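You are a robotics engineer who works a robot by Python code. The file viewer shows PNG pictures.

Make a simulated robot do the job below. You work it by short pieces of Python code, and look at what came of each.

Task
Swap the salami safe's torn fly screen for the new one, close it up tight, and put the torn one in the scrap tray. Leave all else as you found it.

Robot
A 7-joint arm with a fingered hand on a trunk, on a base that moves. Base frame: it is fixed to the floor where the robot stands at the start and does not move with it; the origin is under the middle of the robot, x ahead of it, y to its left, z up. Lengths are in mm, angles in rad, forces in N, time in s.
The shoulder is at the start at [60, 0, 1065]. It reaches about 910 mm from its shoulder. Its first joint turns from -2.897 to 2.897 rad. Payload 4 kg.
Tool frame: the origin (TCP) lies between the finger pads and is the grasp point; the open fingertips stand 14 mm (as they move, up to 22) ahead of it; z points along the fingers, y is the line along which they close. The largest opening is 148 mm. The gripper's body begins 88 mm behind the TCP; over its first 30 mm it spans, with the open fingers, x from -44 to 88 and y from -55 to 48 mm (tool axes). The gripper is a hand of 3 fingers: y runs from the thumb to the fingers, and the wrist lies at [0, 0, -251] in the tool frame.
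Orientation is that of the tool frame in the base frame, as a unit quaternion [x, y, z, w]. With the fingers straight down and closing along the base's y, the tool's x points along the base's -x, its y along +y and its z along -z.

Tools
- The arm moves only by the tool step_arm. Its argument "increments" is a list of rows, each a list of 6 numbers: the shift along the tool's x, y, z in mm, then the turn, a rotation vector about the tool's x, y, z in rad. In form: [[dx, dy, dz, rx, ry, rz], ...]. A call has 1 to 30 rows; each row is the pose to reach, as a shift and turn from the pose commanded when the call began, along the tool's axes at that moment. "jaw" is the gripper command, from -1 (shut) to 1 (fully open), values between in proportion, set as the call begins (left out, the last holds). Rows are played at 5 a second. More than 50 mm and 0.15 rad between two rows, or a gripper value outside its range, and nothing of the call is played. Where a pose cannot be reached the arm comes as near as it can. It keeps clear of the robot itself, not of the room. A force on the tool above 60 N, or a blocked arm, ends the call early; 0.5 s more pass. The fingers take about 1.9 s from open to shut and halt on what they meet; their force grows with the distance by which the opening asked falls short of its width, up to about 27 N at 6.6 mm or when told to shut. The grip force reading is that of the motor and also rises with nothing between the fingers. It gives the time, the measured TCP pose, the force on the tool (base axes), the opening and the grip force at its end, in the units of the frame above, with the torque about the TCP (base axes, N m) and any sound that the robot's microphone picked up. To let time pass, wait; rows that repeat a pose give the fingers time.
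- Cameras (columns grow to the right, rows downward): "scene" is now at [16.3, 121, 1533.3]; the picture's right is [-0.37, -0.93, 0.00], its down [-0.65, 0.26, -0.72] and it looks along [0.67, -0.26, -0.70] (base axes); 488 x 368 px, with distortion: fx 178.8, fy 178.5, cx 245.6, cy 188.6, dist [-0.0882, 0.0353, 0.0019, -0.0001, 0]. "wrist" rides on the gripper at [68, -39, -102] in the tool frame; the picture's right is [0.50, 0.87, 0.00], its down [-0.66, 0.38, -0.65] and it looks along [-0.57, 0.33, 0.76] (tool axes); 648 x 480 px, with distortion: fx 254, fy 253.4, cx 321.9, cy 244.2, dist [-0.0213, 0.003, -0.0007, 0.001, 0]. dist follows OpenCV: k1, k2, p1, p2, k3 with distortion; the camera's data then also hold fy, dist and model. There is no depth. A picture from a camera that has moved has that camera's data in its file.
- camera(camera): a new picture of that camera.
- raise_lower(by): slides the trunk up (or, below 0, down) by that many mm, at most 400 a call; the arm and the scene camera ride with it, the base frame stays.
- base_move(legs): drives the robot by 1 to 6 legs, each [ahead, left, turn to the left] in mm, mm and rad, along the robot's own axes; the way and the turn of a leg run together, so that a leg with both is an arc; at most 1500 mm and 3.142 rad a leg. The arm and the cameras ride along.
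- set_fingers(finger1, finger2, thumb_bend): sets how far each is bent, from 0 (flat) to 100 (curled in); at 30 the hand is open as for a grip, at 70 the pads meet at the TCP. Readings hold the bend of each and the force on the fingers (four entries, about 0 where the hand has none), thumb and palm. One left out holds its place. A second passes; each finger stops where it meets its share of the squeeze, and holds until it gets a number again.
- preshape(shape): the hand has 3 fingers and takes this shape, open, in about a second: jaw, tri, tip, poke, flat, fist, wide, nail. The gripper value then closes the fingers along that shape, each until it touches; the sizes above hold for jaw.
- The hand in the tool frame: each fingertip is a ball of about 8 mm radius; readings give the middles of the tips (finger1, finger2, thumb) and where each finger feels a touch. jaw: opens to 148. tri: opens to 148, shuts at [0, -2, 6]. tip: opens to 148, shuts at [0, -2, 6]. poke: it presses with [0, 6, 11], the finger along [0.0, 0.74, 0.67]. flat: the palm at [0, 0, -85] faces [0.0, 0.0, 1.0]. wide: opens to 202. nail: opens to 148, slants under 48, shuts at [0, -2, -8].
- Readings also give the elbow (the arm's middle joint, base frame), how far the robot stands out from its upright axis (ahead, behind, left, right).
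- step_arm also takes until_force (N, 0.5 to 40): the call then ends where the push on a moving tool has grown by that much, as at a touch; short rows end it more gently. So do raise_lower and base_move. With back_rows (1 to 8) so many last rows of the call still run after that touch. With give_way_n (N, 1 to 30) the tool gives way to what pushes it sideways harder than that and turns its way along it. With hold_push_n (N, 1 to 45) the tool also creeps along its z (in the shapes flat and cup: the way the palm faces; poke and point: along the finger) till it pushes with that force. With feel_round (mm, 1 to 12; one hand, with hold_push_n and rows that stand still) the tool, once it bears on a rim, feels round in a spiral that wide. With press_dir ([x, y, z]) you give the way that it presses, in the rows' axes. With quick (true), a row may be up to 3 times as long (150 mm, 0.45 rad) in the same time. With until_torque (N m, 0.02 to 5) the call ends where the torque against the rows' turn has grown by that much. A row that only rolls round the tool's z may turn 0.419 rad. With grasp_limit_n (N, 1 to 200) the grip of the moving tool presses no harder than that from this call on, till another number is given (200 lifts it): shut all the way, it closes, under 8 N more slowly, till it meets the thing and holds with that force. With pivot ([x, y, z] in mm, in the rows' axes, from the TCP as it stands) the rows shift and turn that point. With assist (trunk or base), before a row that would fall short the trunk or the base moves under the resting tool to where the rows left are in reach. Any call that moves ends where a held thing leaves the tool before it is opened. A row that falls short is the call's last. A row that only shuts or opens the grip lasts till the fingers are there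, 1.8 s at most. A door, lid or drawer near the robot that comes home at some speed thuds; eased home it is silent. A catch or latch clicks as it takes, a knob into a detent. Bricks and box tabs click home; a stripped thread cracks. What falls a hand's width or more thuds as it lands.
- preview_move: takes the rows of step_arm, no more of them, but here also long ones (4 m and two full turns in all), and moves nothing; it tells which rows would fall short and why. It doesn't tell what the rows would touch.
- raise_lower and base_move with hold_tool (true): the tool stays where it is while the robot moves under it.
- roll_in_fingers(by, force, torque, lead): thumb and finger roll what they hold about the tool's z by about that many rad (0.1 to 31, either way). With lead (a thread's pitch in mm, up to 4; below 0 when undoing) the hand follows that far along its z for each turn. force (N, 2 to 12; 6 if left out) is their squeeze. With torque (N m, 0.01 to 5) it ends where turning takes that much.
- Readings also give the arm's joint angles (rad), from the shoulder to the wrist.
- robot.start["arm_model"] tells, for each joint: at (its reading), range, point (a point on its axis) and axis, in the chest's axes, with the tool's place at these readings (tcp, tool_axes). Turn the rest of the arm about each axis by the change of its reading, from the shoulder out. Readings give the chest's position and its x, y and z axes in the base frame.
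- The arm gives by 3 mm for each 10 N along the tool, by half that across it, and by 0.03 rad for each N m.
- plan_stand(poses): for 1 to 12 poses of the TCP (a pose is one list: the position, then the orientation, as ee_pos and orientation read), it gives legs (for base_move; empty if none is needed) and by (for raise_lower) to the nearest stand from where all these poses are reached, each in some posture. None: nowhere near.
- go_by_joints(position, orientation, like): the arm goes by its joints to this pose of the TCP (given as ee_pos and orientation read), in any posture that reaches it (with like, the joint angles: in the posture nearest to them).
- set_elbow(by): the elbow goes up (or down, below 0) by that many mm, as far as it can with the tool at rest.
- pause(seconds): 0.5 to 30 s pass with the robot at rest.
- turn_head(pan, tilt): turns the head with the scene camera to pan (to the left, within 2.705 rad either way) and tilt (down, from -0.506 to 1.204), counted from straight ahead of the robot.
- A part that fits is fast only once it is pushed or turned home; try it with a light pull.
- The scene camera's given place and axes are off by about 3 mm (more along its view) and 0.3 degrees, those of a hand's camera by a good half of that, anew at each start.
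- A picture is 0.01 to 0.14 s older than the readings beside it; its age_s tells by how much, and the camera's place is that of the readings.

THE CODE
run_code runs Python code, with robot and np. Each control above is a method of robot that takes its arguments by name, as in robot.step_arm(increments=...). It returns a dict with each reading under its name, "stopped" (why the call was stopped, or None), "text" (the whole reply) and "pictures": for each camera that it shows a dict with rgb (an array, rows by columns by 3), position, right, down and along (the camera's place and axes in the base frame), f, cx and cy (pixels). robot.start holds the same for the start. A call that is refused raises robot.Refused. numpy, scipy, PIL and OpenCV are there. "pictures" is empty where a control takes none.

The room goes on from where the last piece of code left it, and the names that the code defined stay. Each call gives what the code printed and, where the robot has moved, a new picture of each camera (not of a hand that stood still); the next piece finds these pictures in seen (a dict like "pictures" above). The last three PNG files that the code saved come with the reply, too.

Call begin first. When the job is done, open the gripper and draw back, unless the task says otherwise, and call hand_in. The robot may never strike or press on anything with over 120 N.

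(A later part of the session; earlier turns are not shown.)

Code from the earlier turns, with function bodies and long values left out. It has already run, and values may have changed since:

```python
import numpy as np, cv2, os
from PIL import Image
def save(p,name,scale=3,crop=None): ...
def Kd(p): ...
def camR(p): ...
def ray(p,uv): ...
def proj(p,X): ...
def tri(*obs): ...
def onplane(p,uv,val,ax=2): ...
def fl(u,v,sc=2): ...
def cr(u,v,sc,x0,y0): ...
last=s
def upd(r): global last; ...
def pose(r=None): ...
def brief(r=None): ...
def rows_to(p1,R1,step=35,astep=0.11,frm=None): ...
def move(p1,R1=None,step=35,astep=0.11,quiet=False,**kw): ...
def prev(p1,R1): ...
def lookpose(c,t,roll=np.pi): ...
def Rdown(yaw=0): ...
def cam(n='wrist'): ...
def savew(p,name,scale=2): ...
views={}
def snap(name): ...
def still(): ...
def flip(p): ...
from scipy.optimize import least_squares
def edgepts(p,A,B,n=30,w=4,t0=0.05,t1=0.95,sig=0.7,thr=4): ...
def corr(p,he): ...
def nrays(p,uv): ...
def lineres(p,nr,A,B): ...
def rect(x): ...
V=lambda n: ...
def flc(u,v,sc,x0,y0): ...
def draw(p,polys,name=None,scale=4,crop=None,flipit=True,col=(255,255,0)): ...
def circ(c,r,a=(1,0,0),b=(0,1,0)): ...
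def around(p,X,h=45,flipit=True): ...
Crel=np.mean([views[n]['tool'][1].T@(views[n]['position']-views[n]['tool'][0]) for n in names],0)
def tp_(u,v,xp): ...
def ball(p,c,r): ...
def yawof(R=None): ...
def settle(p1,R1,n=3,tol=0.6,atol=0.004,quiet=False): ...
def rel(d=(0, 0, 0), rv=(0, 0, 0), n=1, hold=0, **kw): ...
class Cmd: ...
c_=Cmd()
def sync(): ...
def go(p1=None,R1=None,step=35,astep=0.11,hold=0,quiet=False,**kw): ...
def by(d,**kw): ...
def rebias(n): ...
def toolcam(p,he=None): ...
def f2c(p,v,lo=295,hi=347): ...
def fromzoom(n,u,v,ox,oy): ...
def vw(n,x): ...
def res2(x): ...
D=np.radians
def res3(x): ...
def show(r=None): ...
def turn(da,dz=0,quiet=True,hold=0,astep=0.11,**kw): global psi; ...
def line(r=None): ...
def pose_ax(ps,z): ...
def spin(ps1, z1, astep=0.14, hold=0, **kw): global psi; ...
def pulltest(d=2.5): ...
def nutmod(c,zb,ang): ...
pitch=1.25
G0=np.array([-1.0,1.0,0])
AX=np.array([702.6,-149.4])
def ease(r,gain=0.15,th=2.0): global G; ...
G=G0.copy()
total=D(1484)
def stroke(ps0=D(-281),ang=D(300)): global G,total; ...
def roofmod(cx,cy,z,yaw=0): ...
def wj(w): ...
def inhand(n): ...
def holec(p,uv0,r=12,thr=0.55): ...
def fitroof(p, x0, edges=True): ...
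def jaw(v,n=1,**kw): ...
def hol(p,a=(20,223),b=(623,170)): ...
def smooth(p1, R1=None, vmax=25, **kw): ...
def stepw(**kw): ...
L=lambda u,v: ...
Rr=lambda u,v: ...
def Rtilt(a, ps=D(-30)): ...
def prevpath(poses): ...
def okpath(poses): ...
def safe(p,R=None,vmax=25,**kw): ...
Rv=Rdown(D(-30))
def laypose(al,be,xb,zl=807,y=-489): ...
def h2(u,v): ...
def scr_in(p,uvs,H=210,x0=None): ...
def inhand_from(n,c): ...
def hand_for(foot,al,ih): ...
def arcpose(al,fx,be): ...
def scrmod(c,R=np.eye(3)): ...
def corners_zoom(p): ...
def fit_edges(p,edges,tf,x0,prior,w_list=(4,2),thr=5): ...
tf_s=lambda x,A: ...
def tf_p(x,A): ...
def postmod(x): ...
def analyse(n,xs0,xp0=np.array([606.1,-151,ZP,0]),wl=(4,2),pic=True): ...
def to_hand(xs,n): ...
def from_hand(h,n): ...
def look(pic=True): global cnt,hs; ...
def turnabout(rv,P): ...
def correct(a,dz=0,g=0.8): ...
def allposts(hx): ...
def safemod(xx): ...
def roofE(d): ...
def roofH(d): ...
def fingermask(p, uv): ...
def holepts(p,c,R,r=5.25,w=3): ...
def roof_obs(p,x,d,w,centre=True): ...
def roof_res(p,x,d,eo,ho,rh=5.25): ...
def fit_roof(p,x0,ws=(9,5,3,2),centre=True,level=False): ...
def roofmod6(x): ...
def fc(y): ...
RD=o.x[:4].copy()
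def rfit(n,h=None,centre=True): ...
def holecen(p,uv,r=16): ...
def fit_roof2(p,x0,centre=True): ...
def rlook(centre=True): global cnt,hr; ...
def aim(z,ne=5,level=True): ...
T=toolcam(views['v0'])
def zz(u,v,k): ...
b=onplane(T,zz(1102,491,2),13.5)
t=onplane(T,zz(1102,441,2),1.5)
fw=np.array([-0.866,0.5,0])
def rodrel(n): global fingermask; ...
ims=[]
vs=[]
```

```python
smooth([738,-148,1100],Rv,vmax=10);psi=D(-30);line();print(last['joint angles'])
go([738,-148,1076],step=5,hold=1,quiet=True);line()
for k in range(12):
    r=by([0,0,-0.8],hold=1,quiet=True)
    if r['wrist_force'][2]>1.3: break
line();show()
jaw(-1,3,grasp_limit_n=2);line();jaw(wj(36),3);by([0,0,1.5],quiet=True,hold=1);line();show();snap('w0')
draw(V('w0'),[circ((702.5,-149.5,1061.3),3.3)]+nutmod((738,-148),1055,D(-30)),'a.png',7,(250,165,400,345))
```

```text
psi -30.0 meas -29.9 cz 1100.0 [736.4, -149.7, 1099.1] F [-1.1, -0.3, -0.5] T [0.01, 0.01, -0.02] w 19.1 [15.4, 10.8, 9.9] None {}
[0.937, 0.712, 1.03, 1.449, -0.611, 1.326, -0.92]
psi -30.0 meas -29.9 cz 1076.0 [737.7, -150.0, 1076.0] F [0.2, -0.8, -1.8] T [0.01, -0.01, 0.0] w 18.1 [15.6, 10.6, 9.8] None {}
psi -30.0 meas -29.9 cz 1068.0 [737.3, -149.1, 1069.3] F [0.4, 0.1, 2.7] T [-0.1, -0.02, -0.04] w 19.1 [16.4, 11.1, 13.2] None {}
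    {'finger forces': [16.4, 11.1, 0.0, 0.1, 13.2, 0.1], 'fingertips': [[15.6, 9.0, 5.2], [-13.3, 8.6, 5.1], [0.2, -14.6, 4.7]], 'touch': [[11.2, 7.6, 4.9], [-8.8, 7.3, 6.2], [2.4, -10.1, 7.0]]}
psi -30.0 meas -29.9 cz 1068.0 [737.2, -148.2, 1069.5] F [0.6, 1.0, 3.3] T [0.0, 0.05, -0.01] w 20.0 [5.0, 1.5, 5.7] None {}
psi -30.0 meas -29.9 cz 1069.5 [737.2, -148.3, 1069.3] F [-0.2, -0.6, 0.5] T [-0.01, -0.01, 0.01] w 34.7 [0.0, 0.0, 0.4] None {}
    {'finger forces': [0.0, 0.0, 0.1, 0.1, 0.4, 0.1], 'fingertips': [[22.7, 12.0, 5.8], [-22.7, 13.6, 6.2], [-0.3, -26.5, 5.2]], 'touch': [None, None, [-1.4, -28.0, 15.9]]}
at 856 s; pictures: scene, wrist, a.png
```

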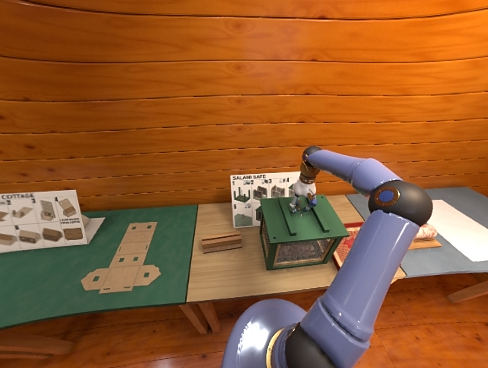

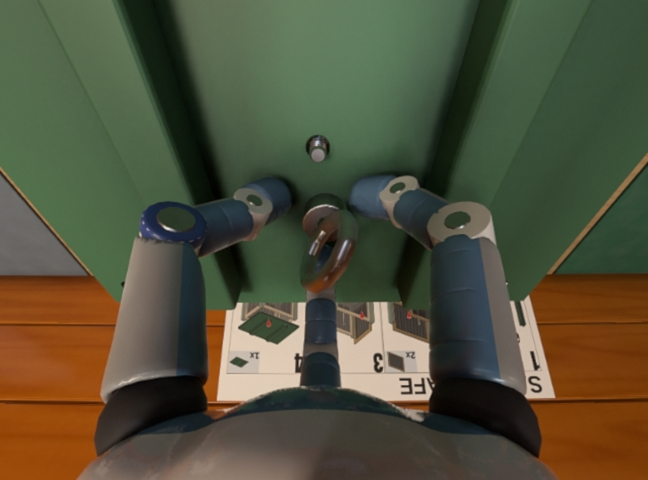

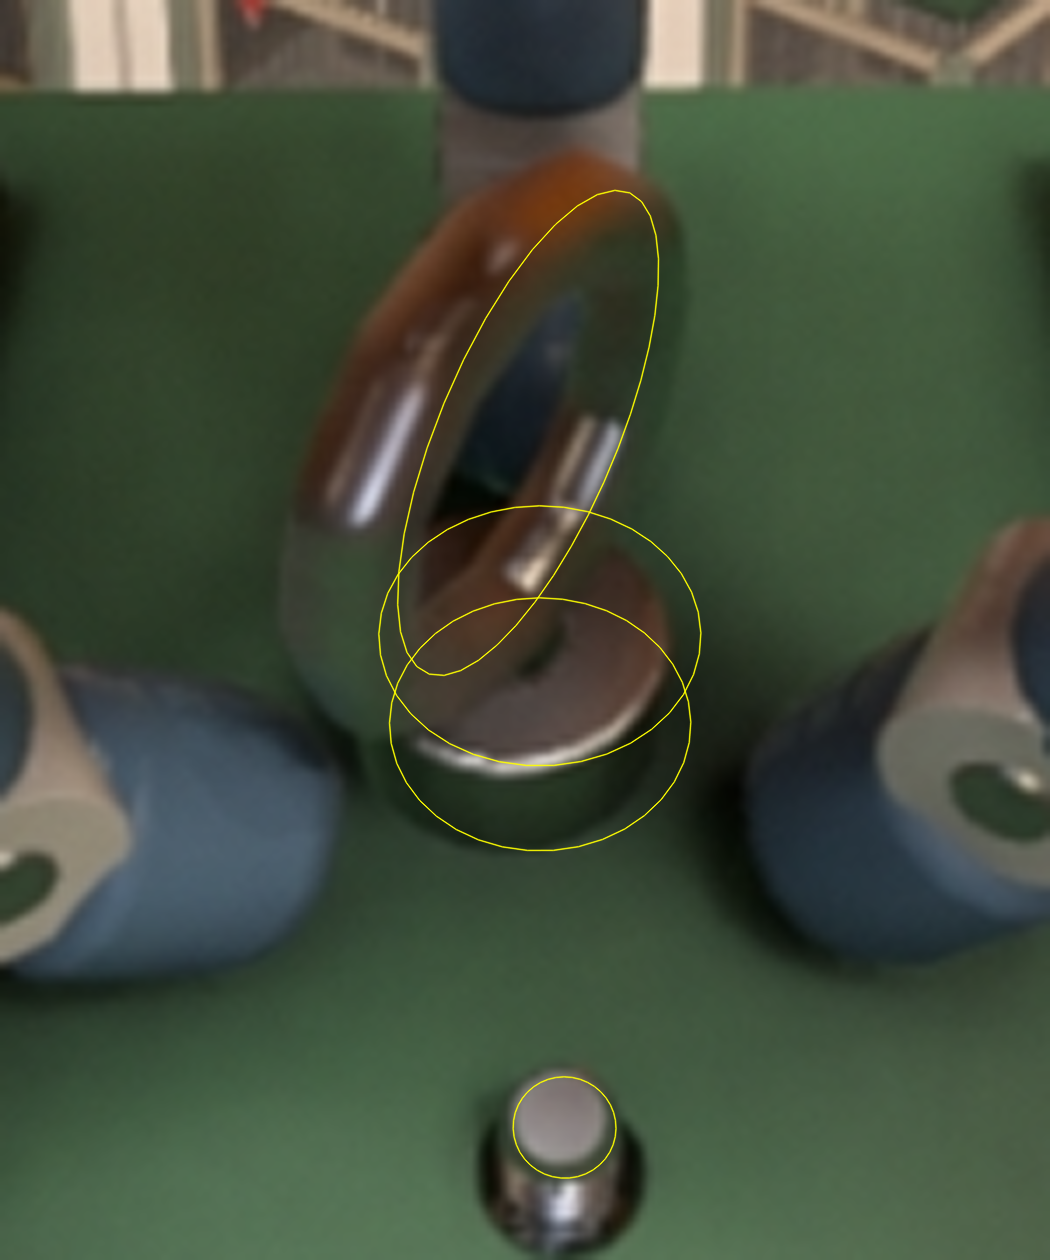

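```python
p=V('w0');cn=onplane(p,flc(513,643,7,250,165),1067);cr_=onplane(p,flc(561,1120,7,250,165),1061.3)
tp,tR=views['w0']['tool'];tcam=views['w0']['position']-tR@Crel;print(cn,cr_,tcam,tp)
d=cn-tcam
go(c_.p+[d[0],d[1],0.6],Rdown(D(-35)),hold=1,quiet=True);psi=D(-35);line()
jaw(-1,3,grasp_limit_n=4);still();line();show()
jaw(-1,2,grasp_limit_n=12);still();line();show();snap('w1')
draw(V('w1'),[circ(cr_,3.3)]+nutmod(cn,1055,D(-35)),'a.png',7,(250,165,400,345))
```

```text
[ 736.6  -146.05 1067.  ] [ 702.9  -149.31 1061.3 ] [ 737.21 -148.71 1069.88] [ 737.2 -148.3 1069.3]
psi -35.0 meas -34.7 cz 1070.1 [737.2, -146.9, 1069.6] F [0.3, -1.3, 0.7] T [0.01, -0.04, -0.05] w 36.6 [0.1, 0.8, 0.0] None {}
psi -35.0 meas -34.6 cz 1070.1 [737.3, -146.7, 1069.4] F [0.7, -0.2, -0.6] T [0.01, 0.0, -0.01] w 19.6 [3.9, 3.5, 3.6] None {}
    {'finger forces': [3.9, 3.5, 0.1, 0.0, 3.6, 0.0], 'fingertips': [[15.9, 9.4, 6.1], [-15.5, 8.8, 5.5], [-0.5, -16.6, 5.9]], 'touch': [[10.7, 7.3, 7.0], [-9.9, 5.7, 6.1], [-0.6, -11.2, 6.3]]}
psi -35.0 meas -34.6 cz 1070.1 [737.3, -146.8, 1069.3] F [0.0, -0.5, -0.5] T [0.0, -0.01, 0.01] w 18.4 [10.6, 10.9, 9.9] None {}
    {'finger forces': [10.6, 10.9, 0.0, 0.0, 9.9, 0.0], 'fingertips': [[13.7, 8.1, 6.0], [-14.7, 8.2, 6.3], [0.0, -15.7, 6.6]], 'touch': [[8.6, 5.8, 6.6], [-10.2, 6.1, 5.9], [-0.8, -10.9, 5.6]]}
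at 860 s; pictures: scene, wrist, a.png
```

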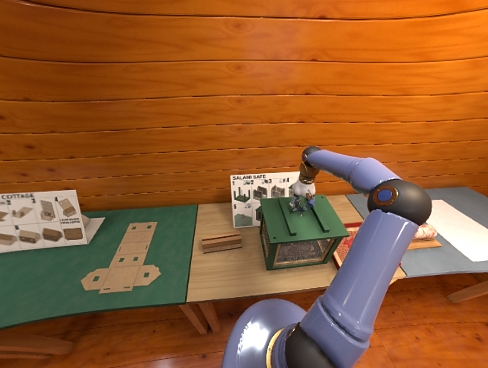

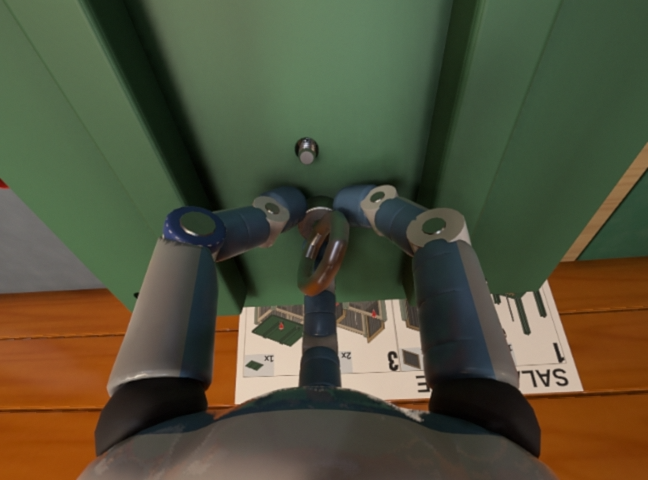

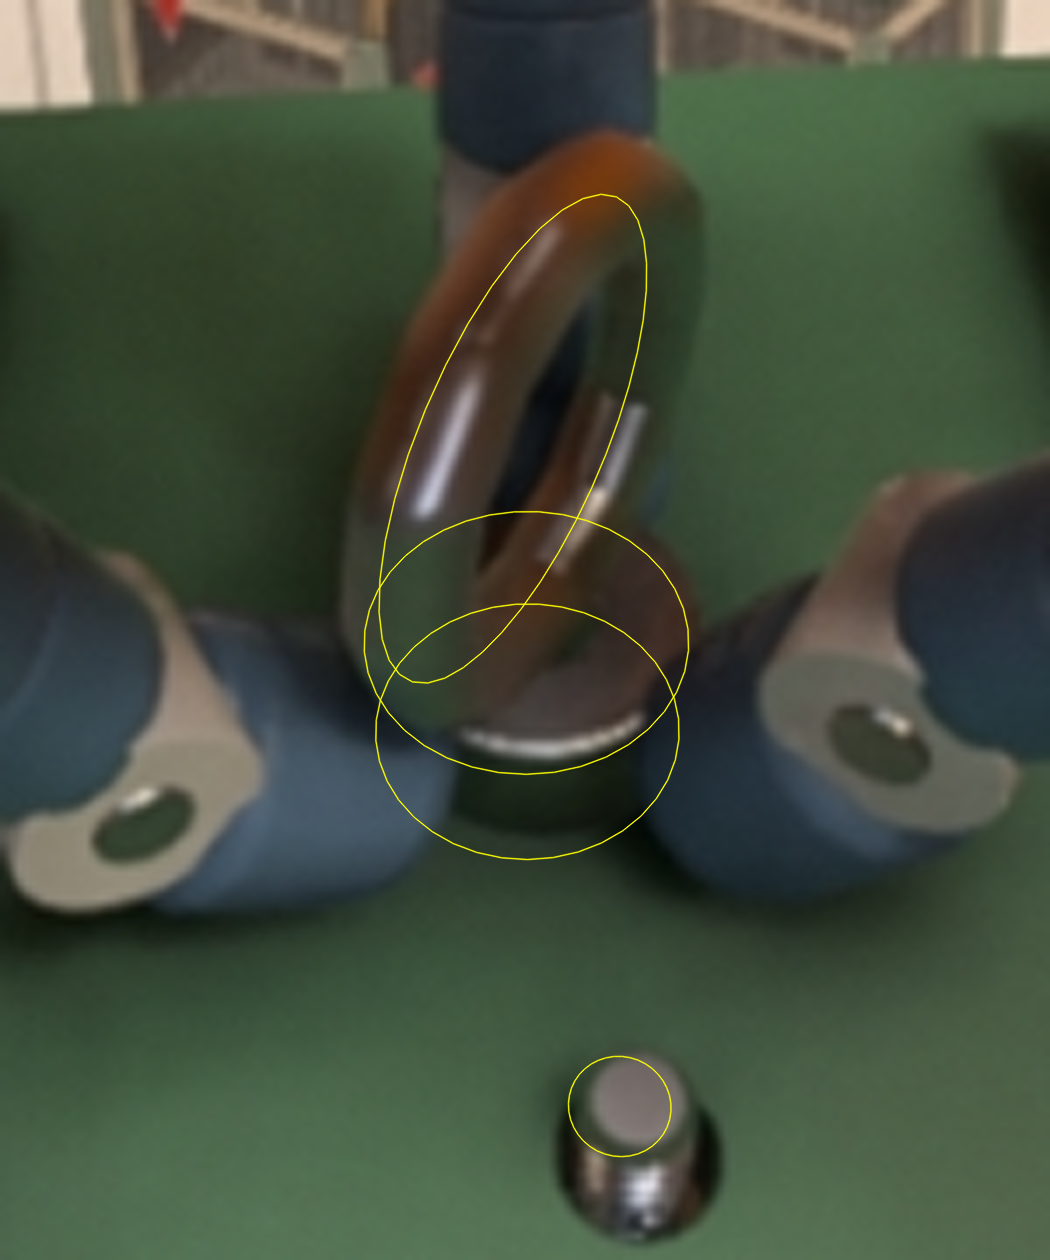

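```python
p=V('w1');cn=onplane(p,flc(545,624,7,250,165),1067);cr_=onplane(p,flc(638,1101,7,250,165),1061.3);print(cn,cr_)
def fm2(p,uv):
    u,v=uv[:,0],uv[:,1];m=(v>365)|((abs(u-321)<34)&(v>190))
    for poly in ([(155,205),(270,175),(320,185),(320,235),(228,265),(218,400),(85,440),(105,370)],[(320,185),(385,175),(480,215),(525,390),(425,400),(408,265),(320,235)]):
        m|=np.array([cv2.pointPolygonTest(np.array(poly,np.int32),(float(a),float(b)),False)>=0 for a,b in uv],bool)
    return m
fingermask=fm2
def roofrel(n):
    p=V(n);x0=np.array([702.4,-149.8,1055,0,0,0.]);x=x0.copy()
    for w in (5,3,2):
        eo,ho=roof_obs(p,x,RD,w,False);pr=np.array([3,3,1.5,1e-4,1e-4,.003])
        o=least_squares(lambda y:np.r_[roof_res(p,y,RD,eo,[]),(y-x0)/pr*0.3],x,loss='cauchy',f_scale=0.4,x_scale=pr);x=o.x
    r=p['position']-x[:3];print(n,'cam rel roof',r,np.degrees(x[5]).round(2),[(i,len(a)) for i,a in eo]);return r,x
r1,x1=roofrel('w1');want=r1[:2]+(cr_-cn)[:2];print('want',want)
by([0,0,11],step=4,quiet=True);smooth(c_.p+np.r_[(cr_-cn)[:2],0],vmax=8);by([0,0,-1.5],quiet=True);snap('w2');r2,x2=roofrel('w2');line();show()
print('err',r2[:2]-want)
Image.fromarray(np.hstack([draw(views[n],[],None,6,(270,160,380,320)) for n in['w1','w2']])).save('c.png')
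```

```text
[ 737.45 -147.54 1067.  ] [ 703.06 -150.54 1061.3 ]
w1 cam rel roof [-42.52   9.55 118.79] -0.03 [(1, 17), (2, 23), (3, 22)]
want [-76.92   6.55]
w2 cam rel roof [-77.47   6.02 128.49] 0.15 [(1, 13), (2, 30), (3, 24)]
psi -35.0 meas -34.6 cz 1079.6 [702.2, -150.1, 1078.3] F [-0.1, -0.5, 0.3] T [0.02, -0.01, -0.01] w 18.4 [10.5, 11.0, 10.0] None {}
    {'finger forces': [10.5, 11.0, 0.0, 0.1, 10.0, 0.0], 'fingertips': [[13.7, 8.1, 6.0], [-14.7, 8.2, 6.3], [0.0, -15.7, 6.6]], 'touch': [[9.0, 6.8, 6.0], [-9.8, 6.4, 5.5], [-1.0, -10.6, 6.7]]}
err [-0.55 -0.52]
at 863 s; pictures: scene, wrist, c.png
```

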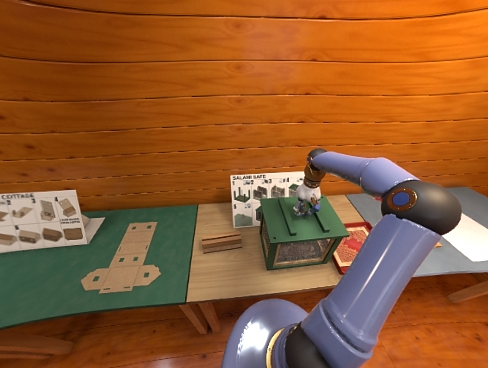

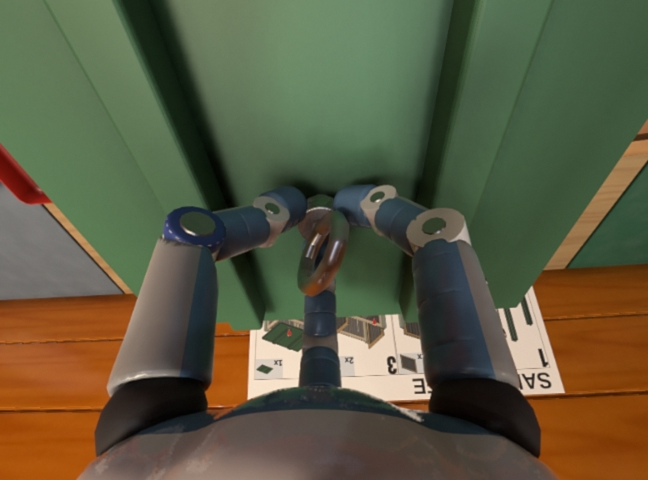

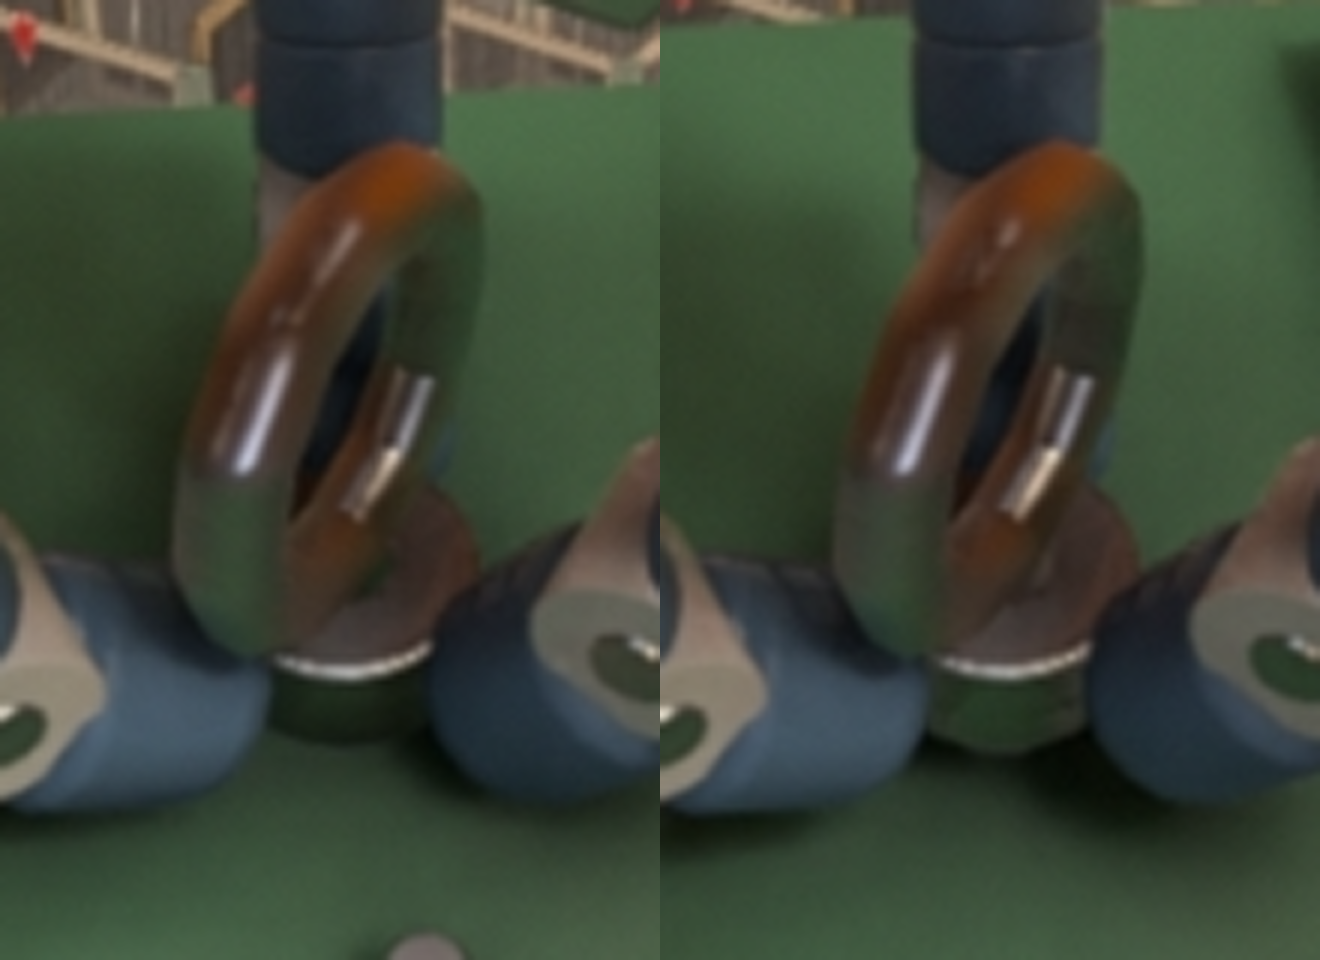

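```python
by([0.5,0.5,-1],quiet=True,hold=1);snap('w3');r3,_=roofrel('w3');print('err',r3[:2]-want,'h',r3[2]-r1[2])
for k in range(12):
    r=by([0,0,-0.7],hold=1,quiet=True);line()
    if r['wrist_force'][2]>2: break
snap('w4');r4,_=roofrel('w4');print('err',r4[:2]-want,'h',r4[2]-r1[2]);show()
Image.fromarray(np.hstack([draw(views[n],[],None,6,(270,160,380,320)) for n in['w2','w4']])).save('c.png')
```

```text
w3 cam rel roof [-73.1    9.54 125.42] 0.01 [(1, 13), (2, 29), (3, 18)]
err [3.82 2.99] h 6.637335822247223
psi -35.0 meas -34.6 cz 1077.9 [703.4, -148.3, 1076.9] F [0.5, 0.2, -0.7] T [-0.02, 0.0, -0.04] w 18.4 [10.4, 10.8, 9.9] None {}
psi -35.0 meas -34.6 cz 1077.2 [702.7, -149.2, 1076.3] F [-2.9, -0.3, -0.3] T [0.03, 0.05, 0.02] w 18.4 [11.6, 10.6, 11.6] None {}
psi -35.0 meas -34.7 cz 1076.5 [702.8, -149.0, 1076.0] F [-3.7, -1.1, -0.2] T [-0.01, 0.02, 0.02] w 18.4 [11.3, 10.2, 12.0] None {}
psi -35.0 meas -34.6 cz 1075.8 [702.4, -149.3, 1074.7] F [-3.2, 0.1, -0.6] T [0.0, 0.06, 0.0] w 18.0 [11.6, 9.8, 11.5] None {}
psi -35.0 meas -34.7 cz 1075.1 [702.3, -149.2, 1074.6] F [-3.9, -1.7, 0.2] T [0.0, 0.02, 0.03] w 18.7 [11.0, 10.1, 11.8] None {}
psi -35.0 meas -34.7 cz 1074.4 [702.0, -149.2, 1074.3] F [-1.5, -0.6, 1.8] T [-0.02, 0.0, 0.0] w 18.7 [11.0, 11.4, 10.9] None {}
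psi -35.0 meas -34.7 cz 1073.7 [702.1, -149.3, 1074.3] F [-2.9, -1.4, 2.8] T [0.0, 0.06, 0.02] w 18.7 [11.4, 11.1, 11.0] None {}
w4 cam rel roof [-75.43   8.2  123.69] -0.1 [(1, 11), (2, 29), (3, 18)]
err [1.48 1.65] h 4.90292489095259
    {'finger forces': [11.4, 11.1, 0.0, 0.0, 11.0, 0.0], 'fingertips': [[14.1, 8.0, 6.5], [-14.7, 7.7, 5.1], [0.3, -16.4, 5.7]], 'touch': [[8.8, 6.0, 5.5], [-10.1, 6.2, 4.9], [-1.0, -12.2, 6.0]]}
at 867 s; pictures: scene, wrist, c.png
```

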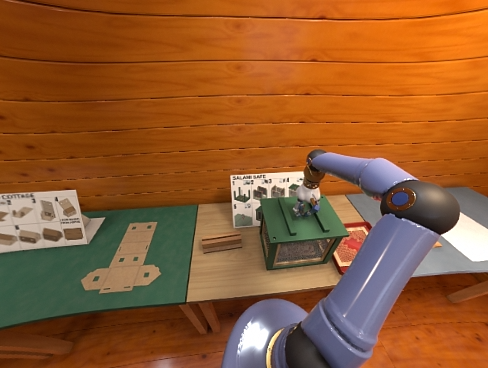

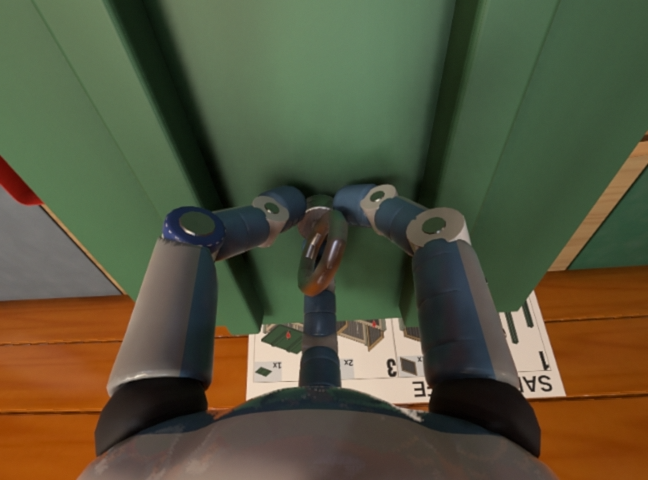

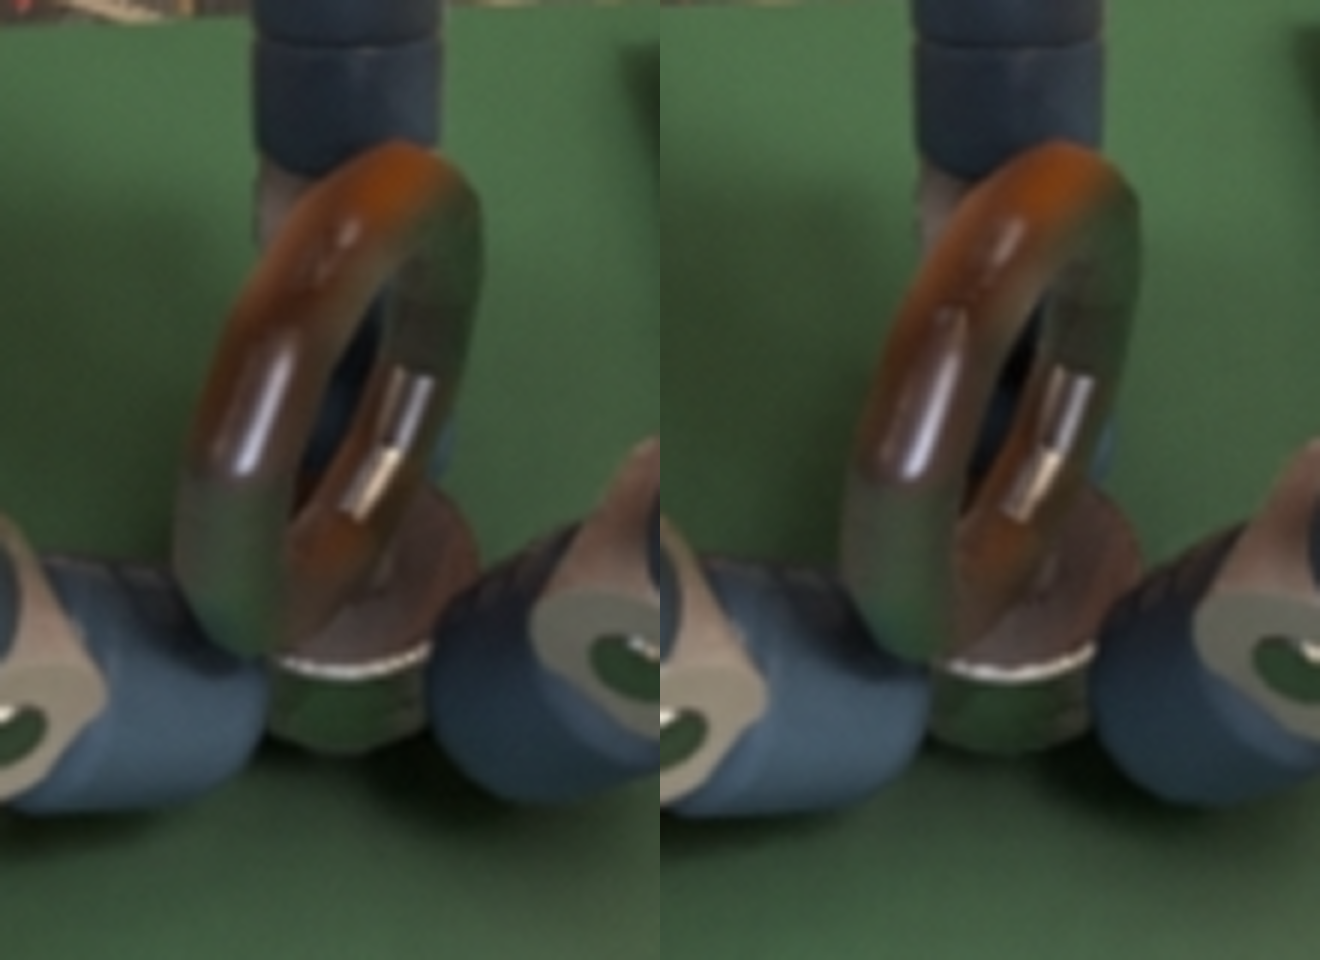

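```python
print(psi, AX, G, G0, total, c_.p, yawof(c_.R) if 'yawof' in globals() else None)
print(last['text'])
```

```text
-0.6108652381980153 [ 702.6 -149.4] [-1.9  1.6  0. ] [-1.  1.  0.] 36.372661611561846 [ 703.5  -147.84 1073.7 ] -0.6108652381980152
time: 867.2
ee_pos: [702.1, -149.3, 1074.3]
orientation: [0.298, 0.955, 0.001, -0.001]
wrist_force: [-2.9, -1.4, 2.8]
wrist_torque: [0.0, 0.06, 0.02]
width: 18.7
grasp_force: 12.1
shape: jaw
bend: [66.0, 66.0, 65.0]
finger forces: [11.4, 11.1, 0.0, 0.0, 11.0, 0.0]
fingertips: [[14.1, 8.0, 6.5], [-14.7, 7.7, 5.1], [0.3, -16.4, 5.7]]
touch: [[8.8, 6.0, 5.5], [-10.1, 6.2, 4.9], [-1.0, -12.2, 6.0]]
joint angles: [1.023, 0.632, 1.011, 1.642, -0.565, 1.192, -0.85]
elbow: [390.5, -165.9, 1418.6]
joints allow a turn about the tool's z of: [4.363, -2.443]
trunk travel left (down, up): [-591.0, -1.0]
robot x, y, heading: [192.7, -2.5, 0.0]
stands out: [569.0, 318.0, 327.0, 262.0]
chest position: [193.0, -0.4, 1156.6]
chest axes: [[1.0, -0.0015, 0.0005], [0.0015, 1.0, 0.0], [-0.0005, 0.0, 1.0]]
head pan, tilt: [-0.099, 0.698]
at 867 s; pictures: none, as the robot has not moved
```

```python
by([-0.8,-0.4,0],quiet=True);still();line();show()
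G=np.array([-0.8,0.7,0.]);AX=c_.p[:2]+(c_.R@G)[:2];print(AX,pose_ax(psi,c_.p[2])[0],c_.p)
snap('rt0')
savew(cam('wrist') if False else robot.camera(camera='wrist')['pictures']['wrist'],'w.png')
```

```text
psi -35.0 meas -34.9 cz 1073.7 [701.4, -150.1, 1074.2] F [-0.8, 1.7, 3.3] T [0.04, -0.01, 0.05] w 18.8 [12.0, 11.8, 9.8] None {}
    {'finger forces': [12.0, 11.8, 0.1, 0.0, 9.8, 0.1], 'fingertips': [[14.1, 8.0, 6.5], [-14.8, 7.9, 5.8], [0.1, -16.1, 6.0]], 'touch': [[9.4, 6.6, 5.7], [-10.8, 5.7, 5.8], [-1.7, -10.6, 6.0]]}
[ 703.76 -148.13] [ 702.7  -148.24 1073.7 ] [ 702.7  -148.24 1073.7 ]
at 868 s; pictures: scene, wrist, w.png
```

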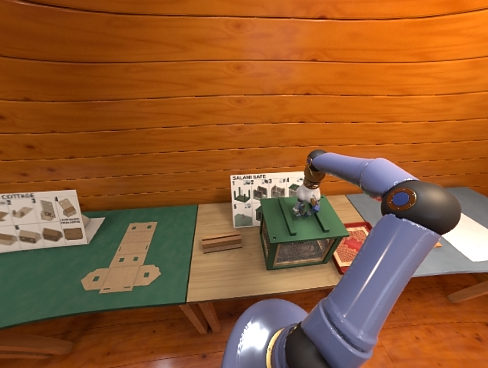

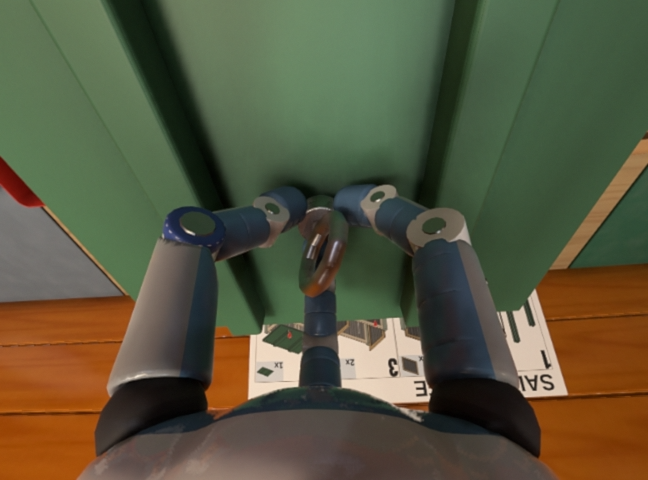

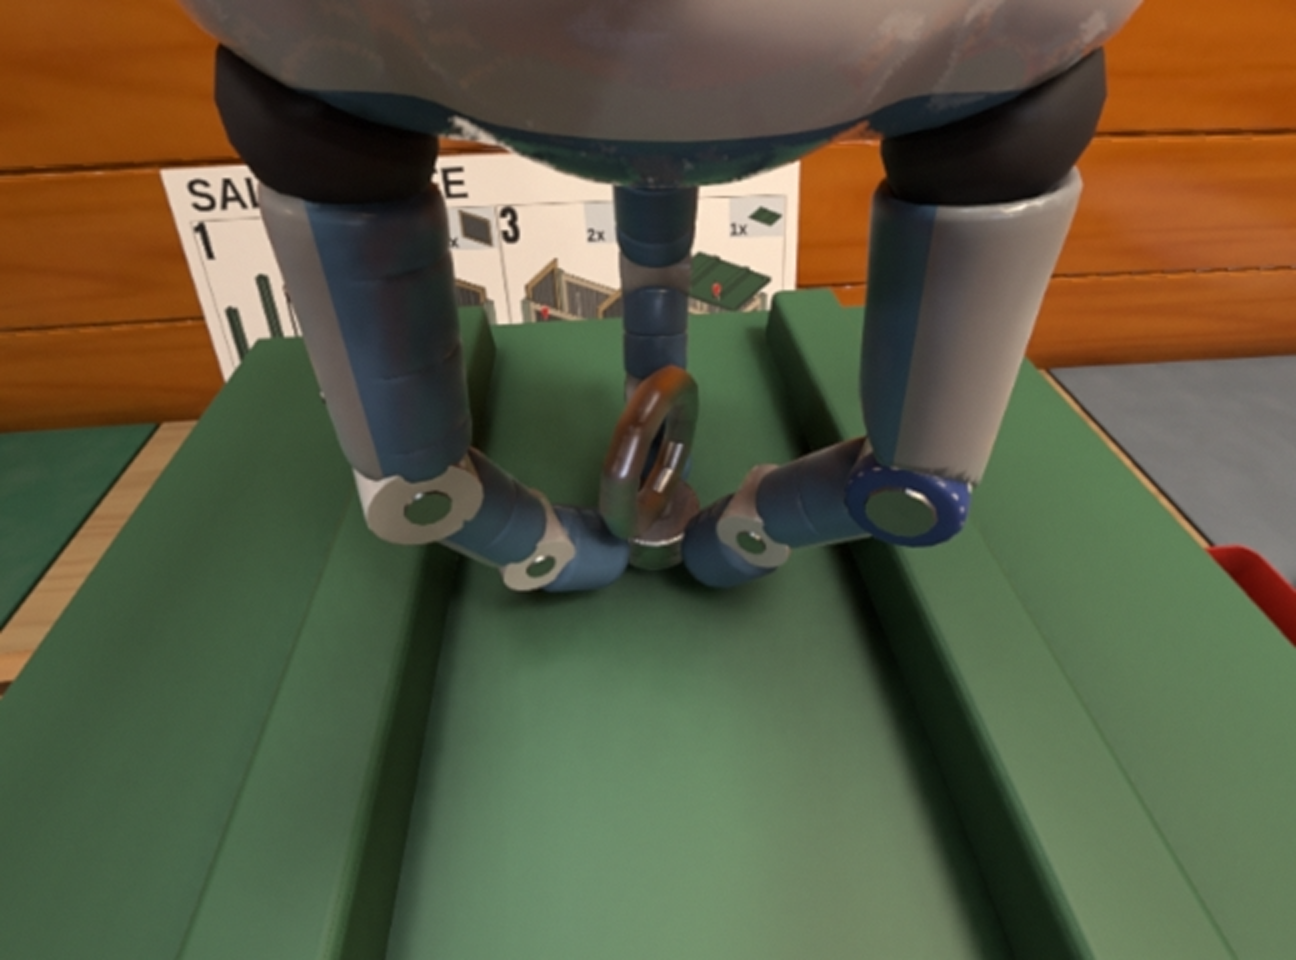

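```python
AX=AX+np.array([0,0.2])
for k in range(4):
    r=spin(psi+D(30),c_.p[2],hold=2);line()
    if r['stopped'] or np.linalg.norm(r['wrist_force'])>9: break
    ease(r,0.12,2.5)
show();print(G,last['joint angles'],last["joints allow a turn about the tool's z of"])
```

```text
psi -5.0 meas -5.3 cz 1073.7 [703.2, -150.6, 1073.7] F [1.1, -1.6, 3.9] T [0.03, 0.0, -0.23] w 18.7 [14.2, 13.0, 10.9] None {}
psi 25.0 meas 25.2 cz 1073.7 [699.0, -152.5, 1074.7] F [-10.2, -4.0, 2.0] T [0.03, 0.05, 0.01] w 18.7 [9.1, 17.0, 12.4] None {}
    {'finger forces': [9.1, 17.0, 0.0, 0.0, 12.4, 0.1], 'fingertips': [[11.3, -0.8, 3.4], [-12.5, 14.5, 6.5], [0.3, -15.5, 4.2]], 'touch': [[7.4, 1.3, 4.3], [-10.3, 10.4, 5.6], [-3.3, -11.0, 4.0]]}
[-0.8  0.7  0. ] [1.131, 0.771, 1.239, 1.646, -0.754, 1.292, -1.763] [5.411, -1.396]
at 872 s; pictures: scene, wrist
```

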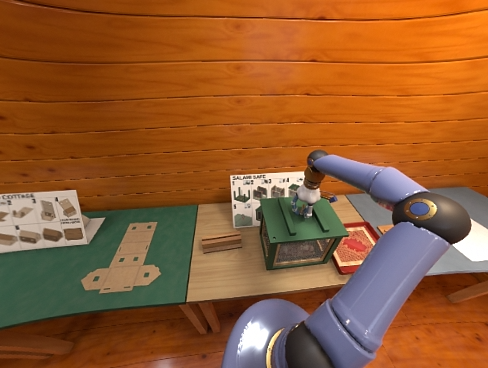

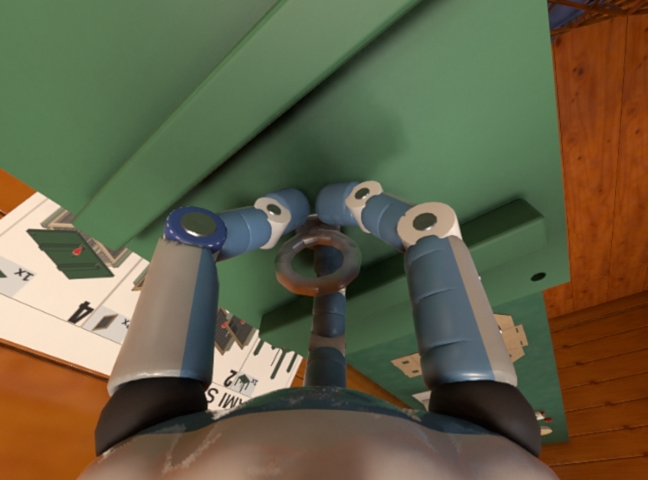

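```python
for k in range(3):
    r=last;F=np.array(r['wrist_force'])
    if np.linalg.norm(F[:2])<2.0: break
    ease(r,0.15,2.0);spin(psi,c_.p[2],hold=2);line()
show();print(G)
for k in range(2):
    r=spin(psi-D(15),c_.p[2]-pitch*15/360,hold=2);line();show()
    if r['stopped'] or np.linalg.norm(r['wrist_force'])>9: break
    ease(r,0.12,2.5)
print(G)
savew(robot.camera(camera='wrist')['pictures']['wrist'],'w.png')
```

```text
psi 25.0 meas 25.3 cz 1073.7 [699.3, -153.1, 1073.8] F [-8.1, 0.4, 2.7] T [0.04, 0.05, 0.01] w 19.2 [4.2, 15.4, 16.2] None {}
psi 25.0 meas 25.2 cz 1073.7 [697.7, -152.1, 1074.0] F [-7.6, -0.1, 0.9] T [0.02, 0.04, -0.05] w 19.7 [3.0, 15.2, 16.9] None {}
psi 25.0 meas 25.2 cz 1073.7 [697.7, -152.1, 1074.1] F [-6.2, 0.5, 0.3] T [0.0, 0.01, -0.03] w 19.2 [2.3, 14.9, 16.2] None {}
    {'finger forces': [2.3, 14.9, 0.0, 0.0, 16.2, 0.1], 'fingertips': [[8.7, 9.2, 3.8], [-13.3, 13.1, 6.1], [-0.1, -16.7, 5.3]], 'touch': [[3.6, 6.2, 4.5], [-10.6, 7.9, 6.7], [-2.5, -13.0, 5.4]]}
[-4.56 -0.44  0.  ]
psi 10.0 meas 10.3 cz 1073.6 [697.8, -148.3, 1075.2] F [-4.8, 1.5, 0.7] T [-0.02, 0.02, 0.06] w 18.6 [3.0, 15.7, 14.9] None {}
    {'finger forces': [3.0, 15.7, 0.0, 0.1, 14.9, 0.1], 'fingertips': [[11.1, 6.9, 5.1], [-12.1, 11.9, 5.2], [-0.1, -16.7, 5.3]], 'touch': [[4.9, 3.9, 4.8], [-10.1, 8.0, 4.9], [-1.7, -13.2, 5.0]]}
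psi -5.0 meas -4.6 cz 1073.6 [697.9, -149.0, 1073.9] F [-3.7, 2.0, 3.6] T [-0.04, 0.06, 0.05] w 18.6 [2.5, 15.5, 15.3] None {}
    {'finger forces': [2.5, 15.5, 0.0, 0.1, 15.3, 0.0], 'fingertips': [[10.1, 6.9, 5.1], [-11.6, 12.4, 3.6], [-0.1, -16.7, 5.3]], 'touch': [[4.8, 4.3, 4.7], [-10.3, 8.0, 5.4], [-2.2, -12.7, 4.2]]}
[-5.55 -0.92  0.  ]
at 876 s; pictures: scene, wrist, w.png
```

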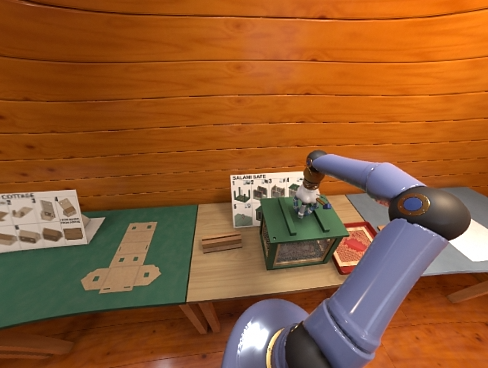

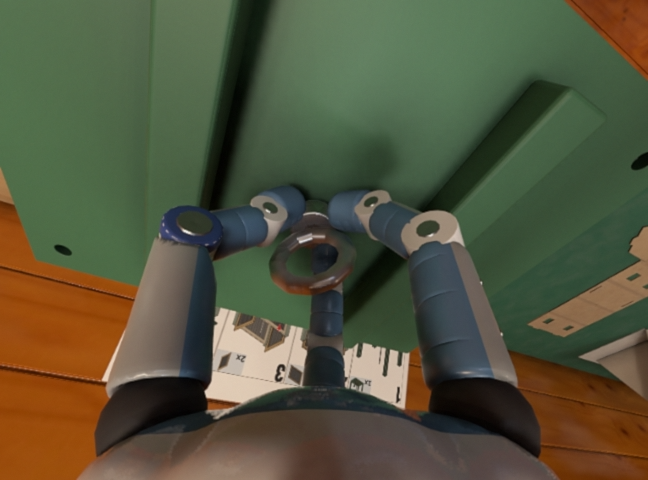

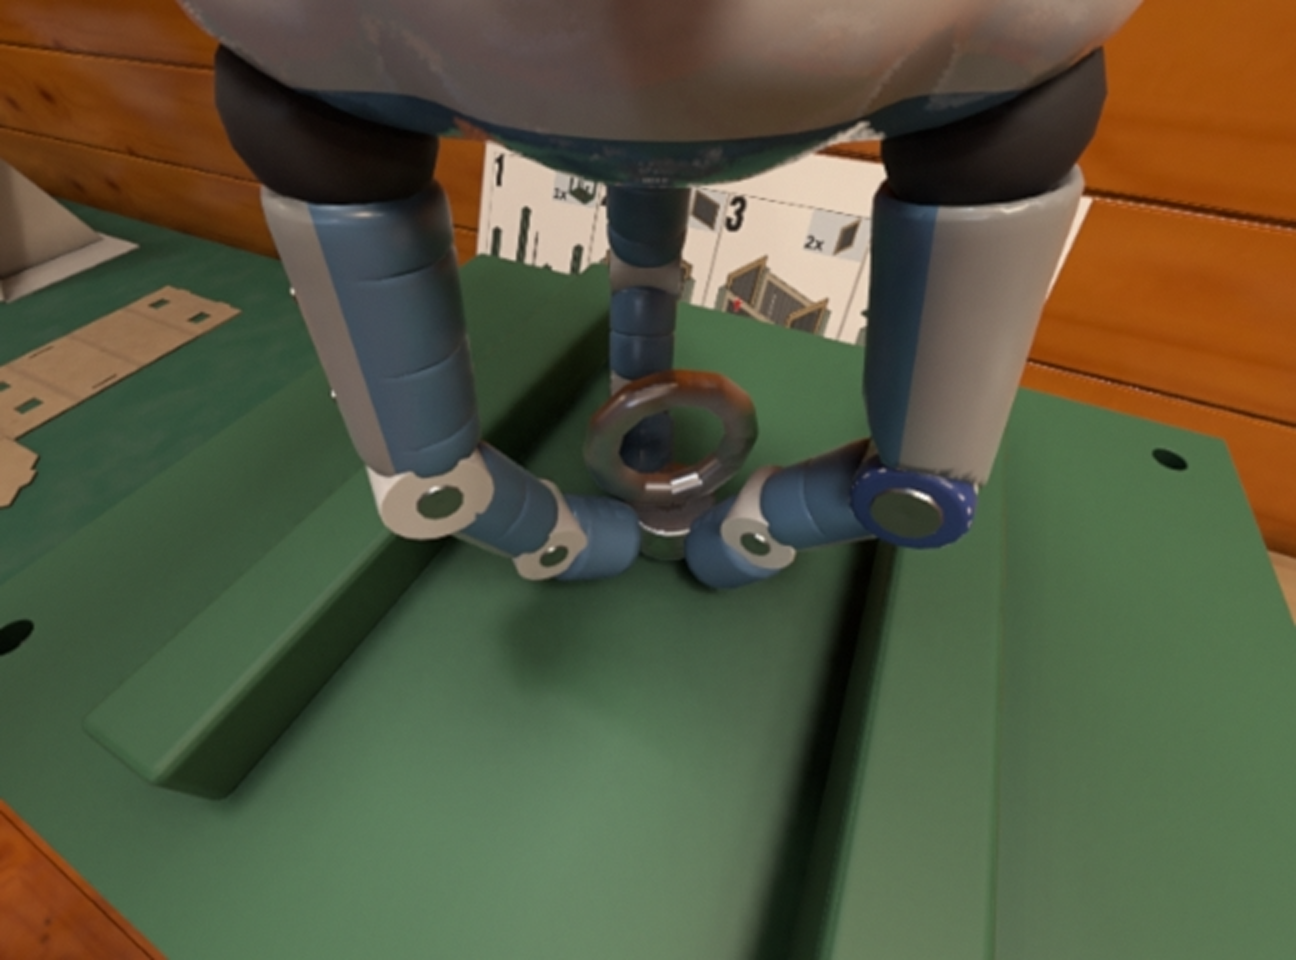

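```python
G=np.array([-4.8,-0.8,0.])
for k in range(6):
    r=spin(psi-D(30),c_.p[2]-pitch*30/360,hold=2);line();show()
    if r['stopped'] or np.linalg.norm(r['wrist_force'])>10 or abs(r['wrist_torque'][2])>0.2: break
    G=G+(np.array([-1,0.6,0])-G)*0.15
print(G)
savew(robot.camera(camera='wrist')['pictures']['wrist'],'w.png')
```

```text
psi -35.0 meas -34.7 cz 1073.5 [700.9, -145.4, 1073.6] F [-2.2, 0.5, 2.7] T [-0.01, 0.02, 0.04] w 18.8 [2.6, 14.8, 16.1] None {}
    {'finger forces': [2.6, 14.8, 0.1, 0.1, 16.1, 0.0], 'fingertips': [[10.9, 6.7, 4.8], [-11.6, 12.4, 3.6], [0.4, -17.7, 6.4]], 'touch': [[4.9, 4.4, 5.3], [-9.8, 8.3, 4.1], [-1.6, -13.4, 5.7]]}
psi -65.0 meas -65.1 cz 1073.4 [702.8, -144.3, 1073.8] F [-0.1, 2.8, 1.1] T [0.02, 0.02, 0.03] w 19.5 [2.3, 15.3, 15.6] None {}
    {'finger forces': [2.3, 15.3, 0.0, 0.0, 15.6, 0.1], 'fingertips': [[11.5, 6.4, 4.8], [-11.6, 12.4, 3.6], [0.4, -17.7, 6.4]], 'touch': [[4.8, 4.2, 5.0], [-8.9, 7.4, 5.4], [-0.8, -12.6, 5.3]]}
psi -95.0 meas -94.9 cz 1073.3 [703.6, -144.7, 1073.4] F [3.3, 0.7, 0.3] T [0.01, -0.01, 0.05] w 19.6 [2.2, 16.3, 13.4] None {}
    {'finger forces': [2.2, 16.3, 0.0, 0.0, 13.4, 0.0], 'fingertips': [[10.1, 7.5, 4.8], [-11.6, 12.4, 3.6], [0.2, -18.1, 5.3]], 'touch': [[4.7, 4.6, 5.0], [-10.7, 8.7, 5.1], [-2.5, -13.1, 4.6]]}
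psi -125.0 meas -124.9 cz 1073.2 [706.4, -146.8, 1073.5] F [2.0, -0.6, 0.6] T [-0.01, 0.04, 0.05] w 19.6 [2.4, 15.9, 14.1] None {}
    {'finger forces': [2.4, 15.9, 0.0, 0.0, 14.1, 0.1], 'fingertips': [[11.1, 7.0, 3.4], [-11.6, 12.4, 3.6], [0.2, -18.1, 5.3]], 'touch': [[5.8, 4.2, 4.2], [-10.0, 8.5, 5.5], [-1.8, -13.2, 4.7]]}
psi -155.0 meas -154.9 cz 1073.1 [708.1, -149.4, 1071.2] F [3.8, -3.2, 0.2] T [-0.03, -0.02, 0.07] w 19.6 [2.5, 17.0, 13.9] None {}
    {'finger forces': [2.5, 17.0, 0.1, 0.1, 13.9, 0.0], 'fingertips': [[10.3, 7.2, 4.9], [-11.9, 13.4, 4.8], [-0.2, -17.4, 4.8]], 'touch': [[5.6, 3.7, 3.9], [-9.4, 7.8, 4.8], [-1.3, -13.1, 5.6]]}
psi -185.0 meas 175.0 cz 1073.0 [707.4, -150.5, 1073.0] F [3.4, -4.7, 2.3] T [-0.03, 0.01, 0.08] w 19.5 [3.1, 17.2, 14.5] None {}
    {'finger forces': [3.1, 17.2, 0.1, 0.0, 14.5, 0.0], 'fingertips': [[11.0, 6.5, 3.9], [-11.9, 13.4, 4.8], [-0.2, -17.4, 4.8]], 'touch': [[5.6, 5.5, 3.3], [-10.1, 9.5, 4.6], [-1.8, -12.2, 5.2]]}
[-2.43  0.07  0.  ]
at 884 s; pictures: scene, wrist, w.png
```

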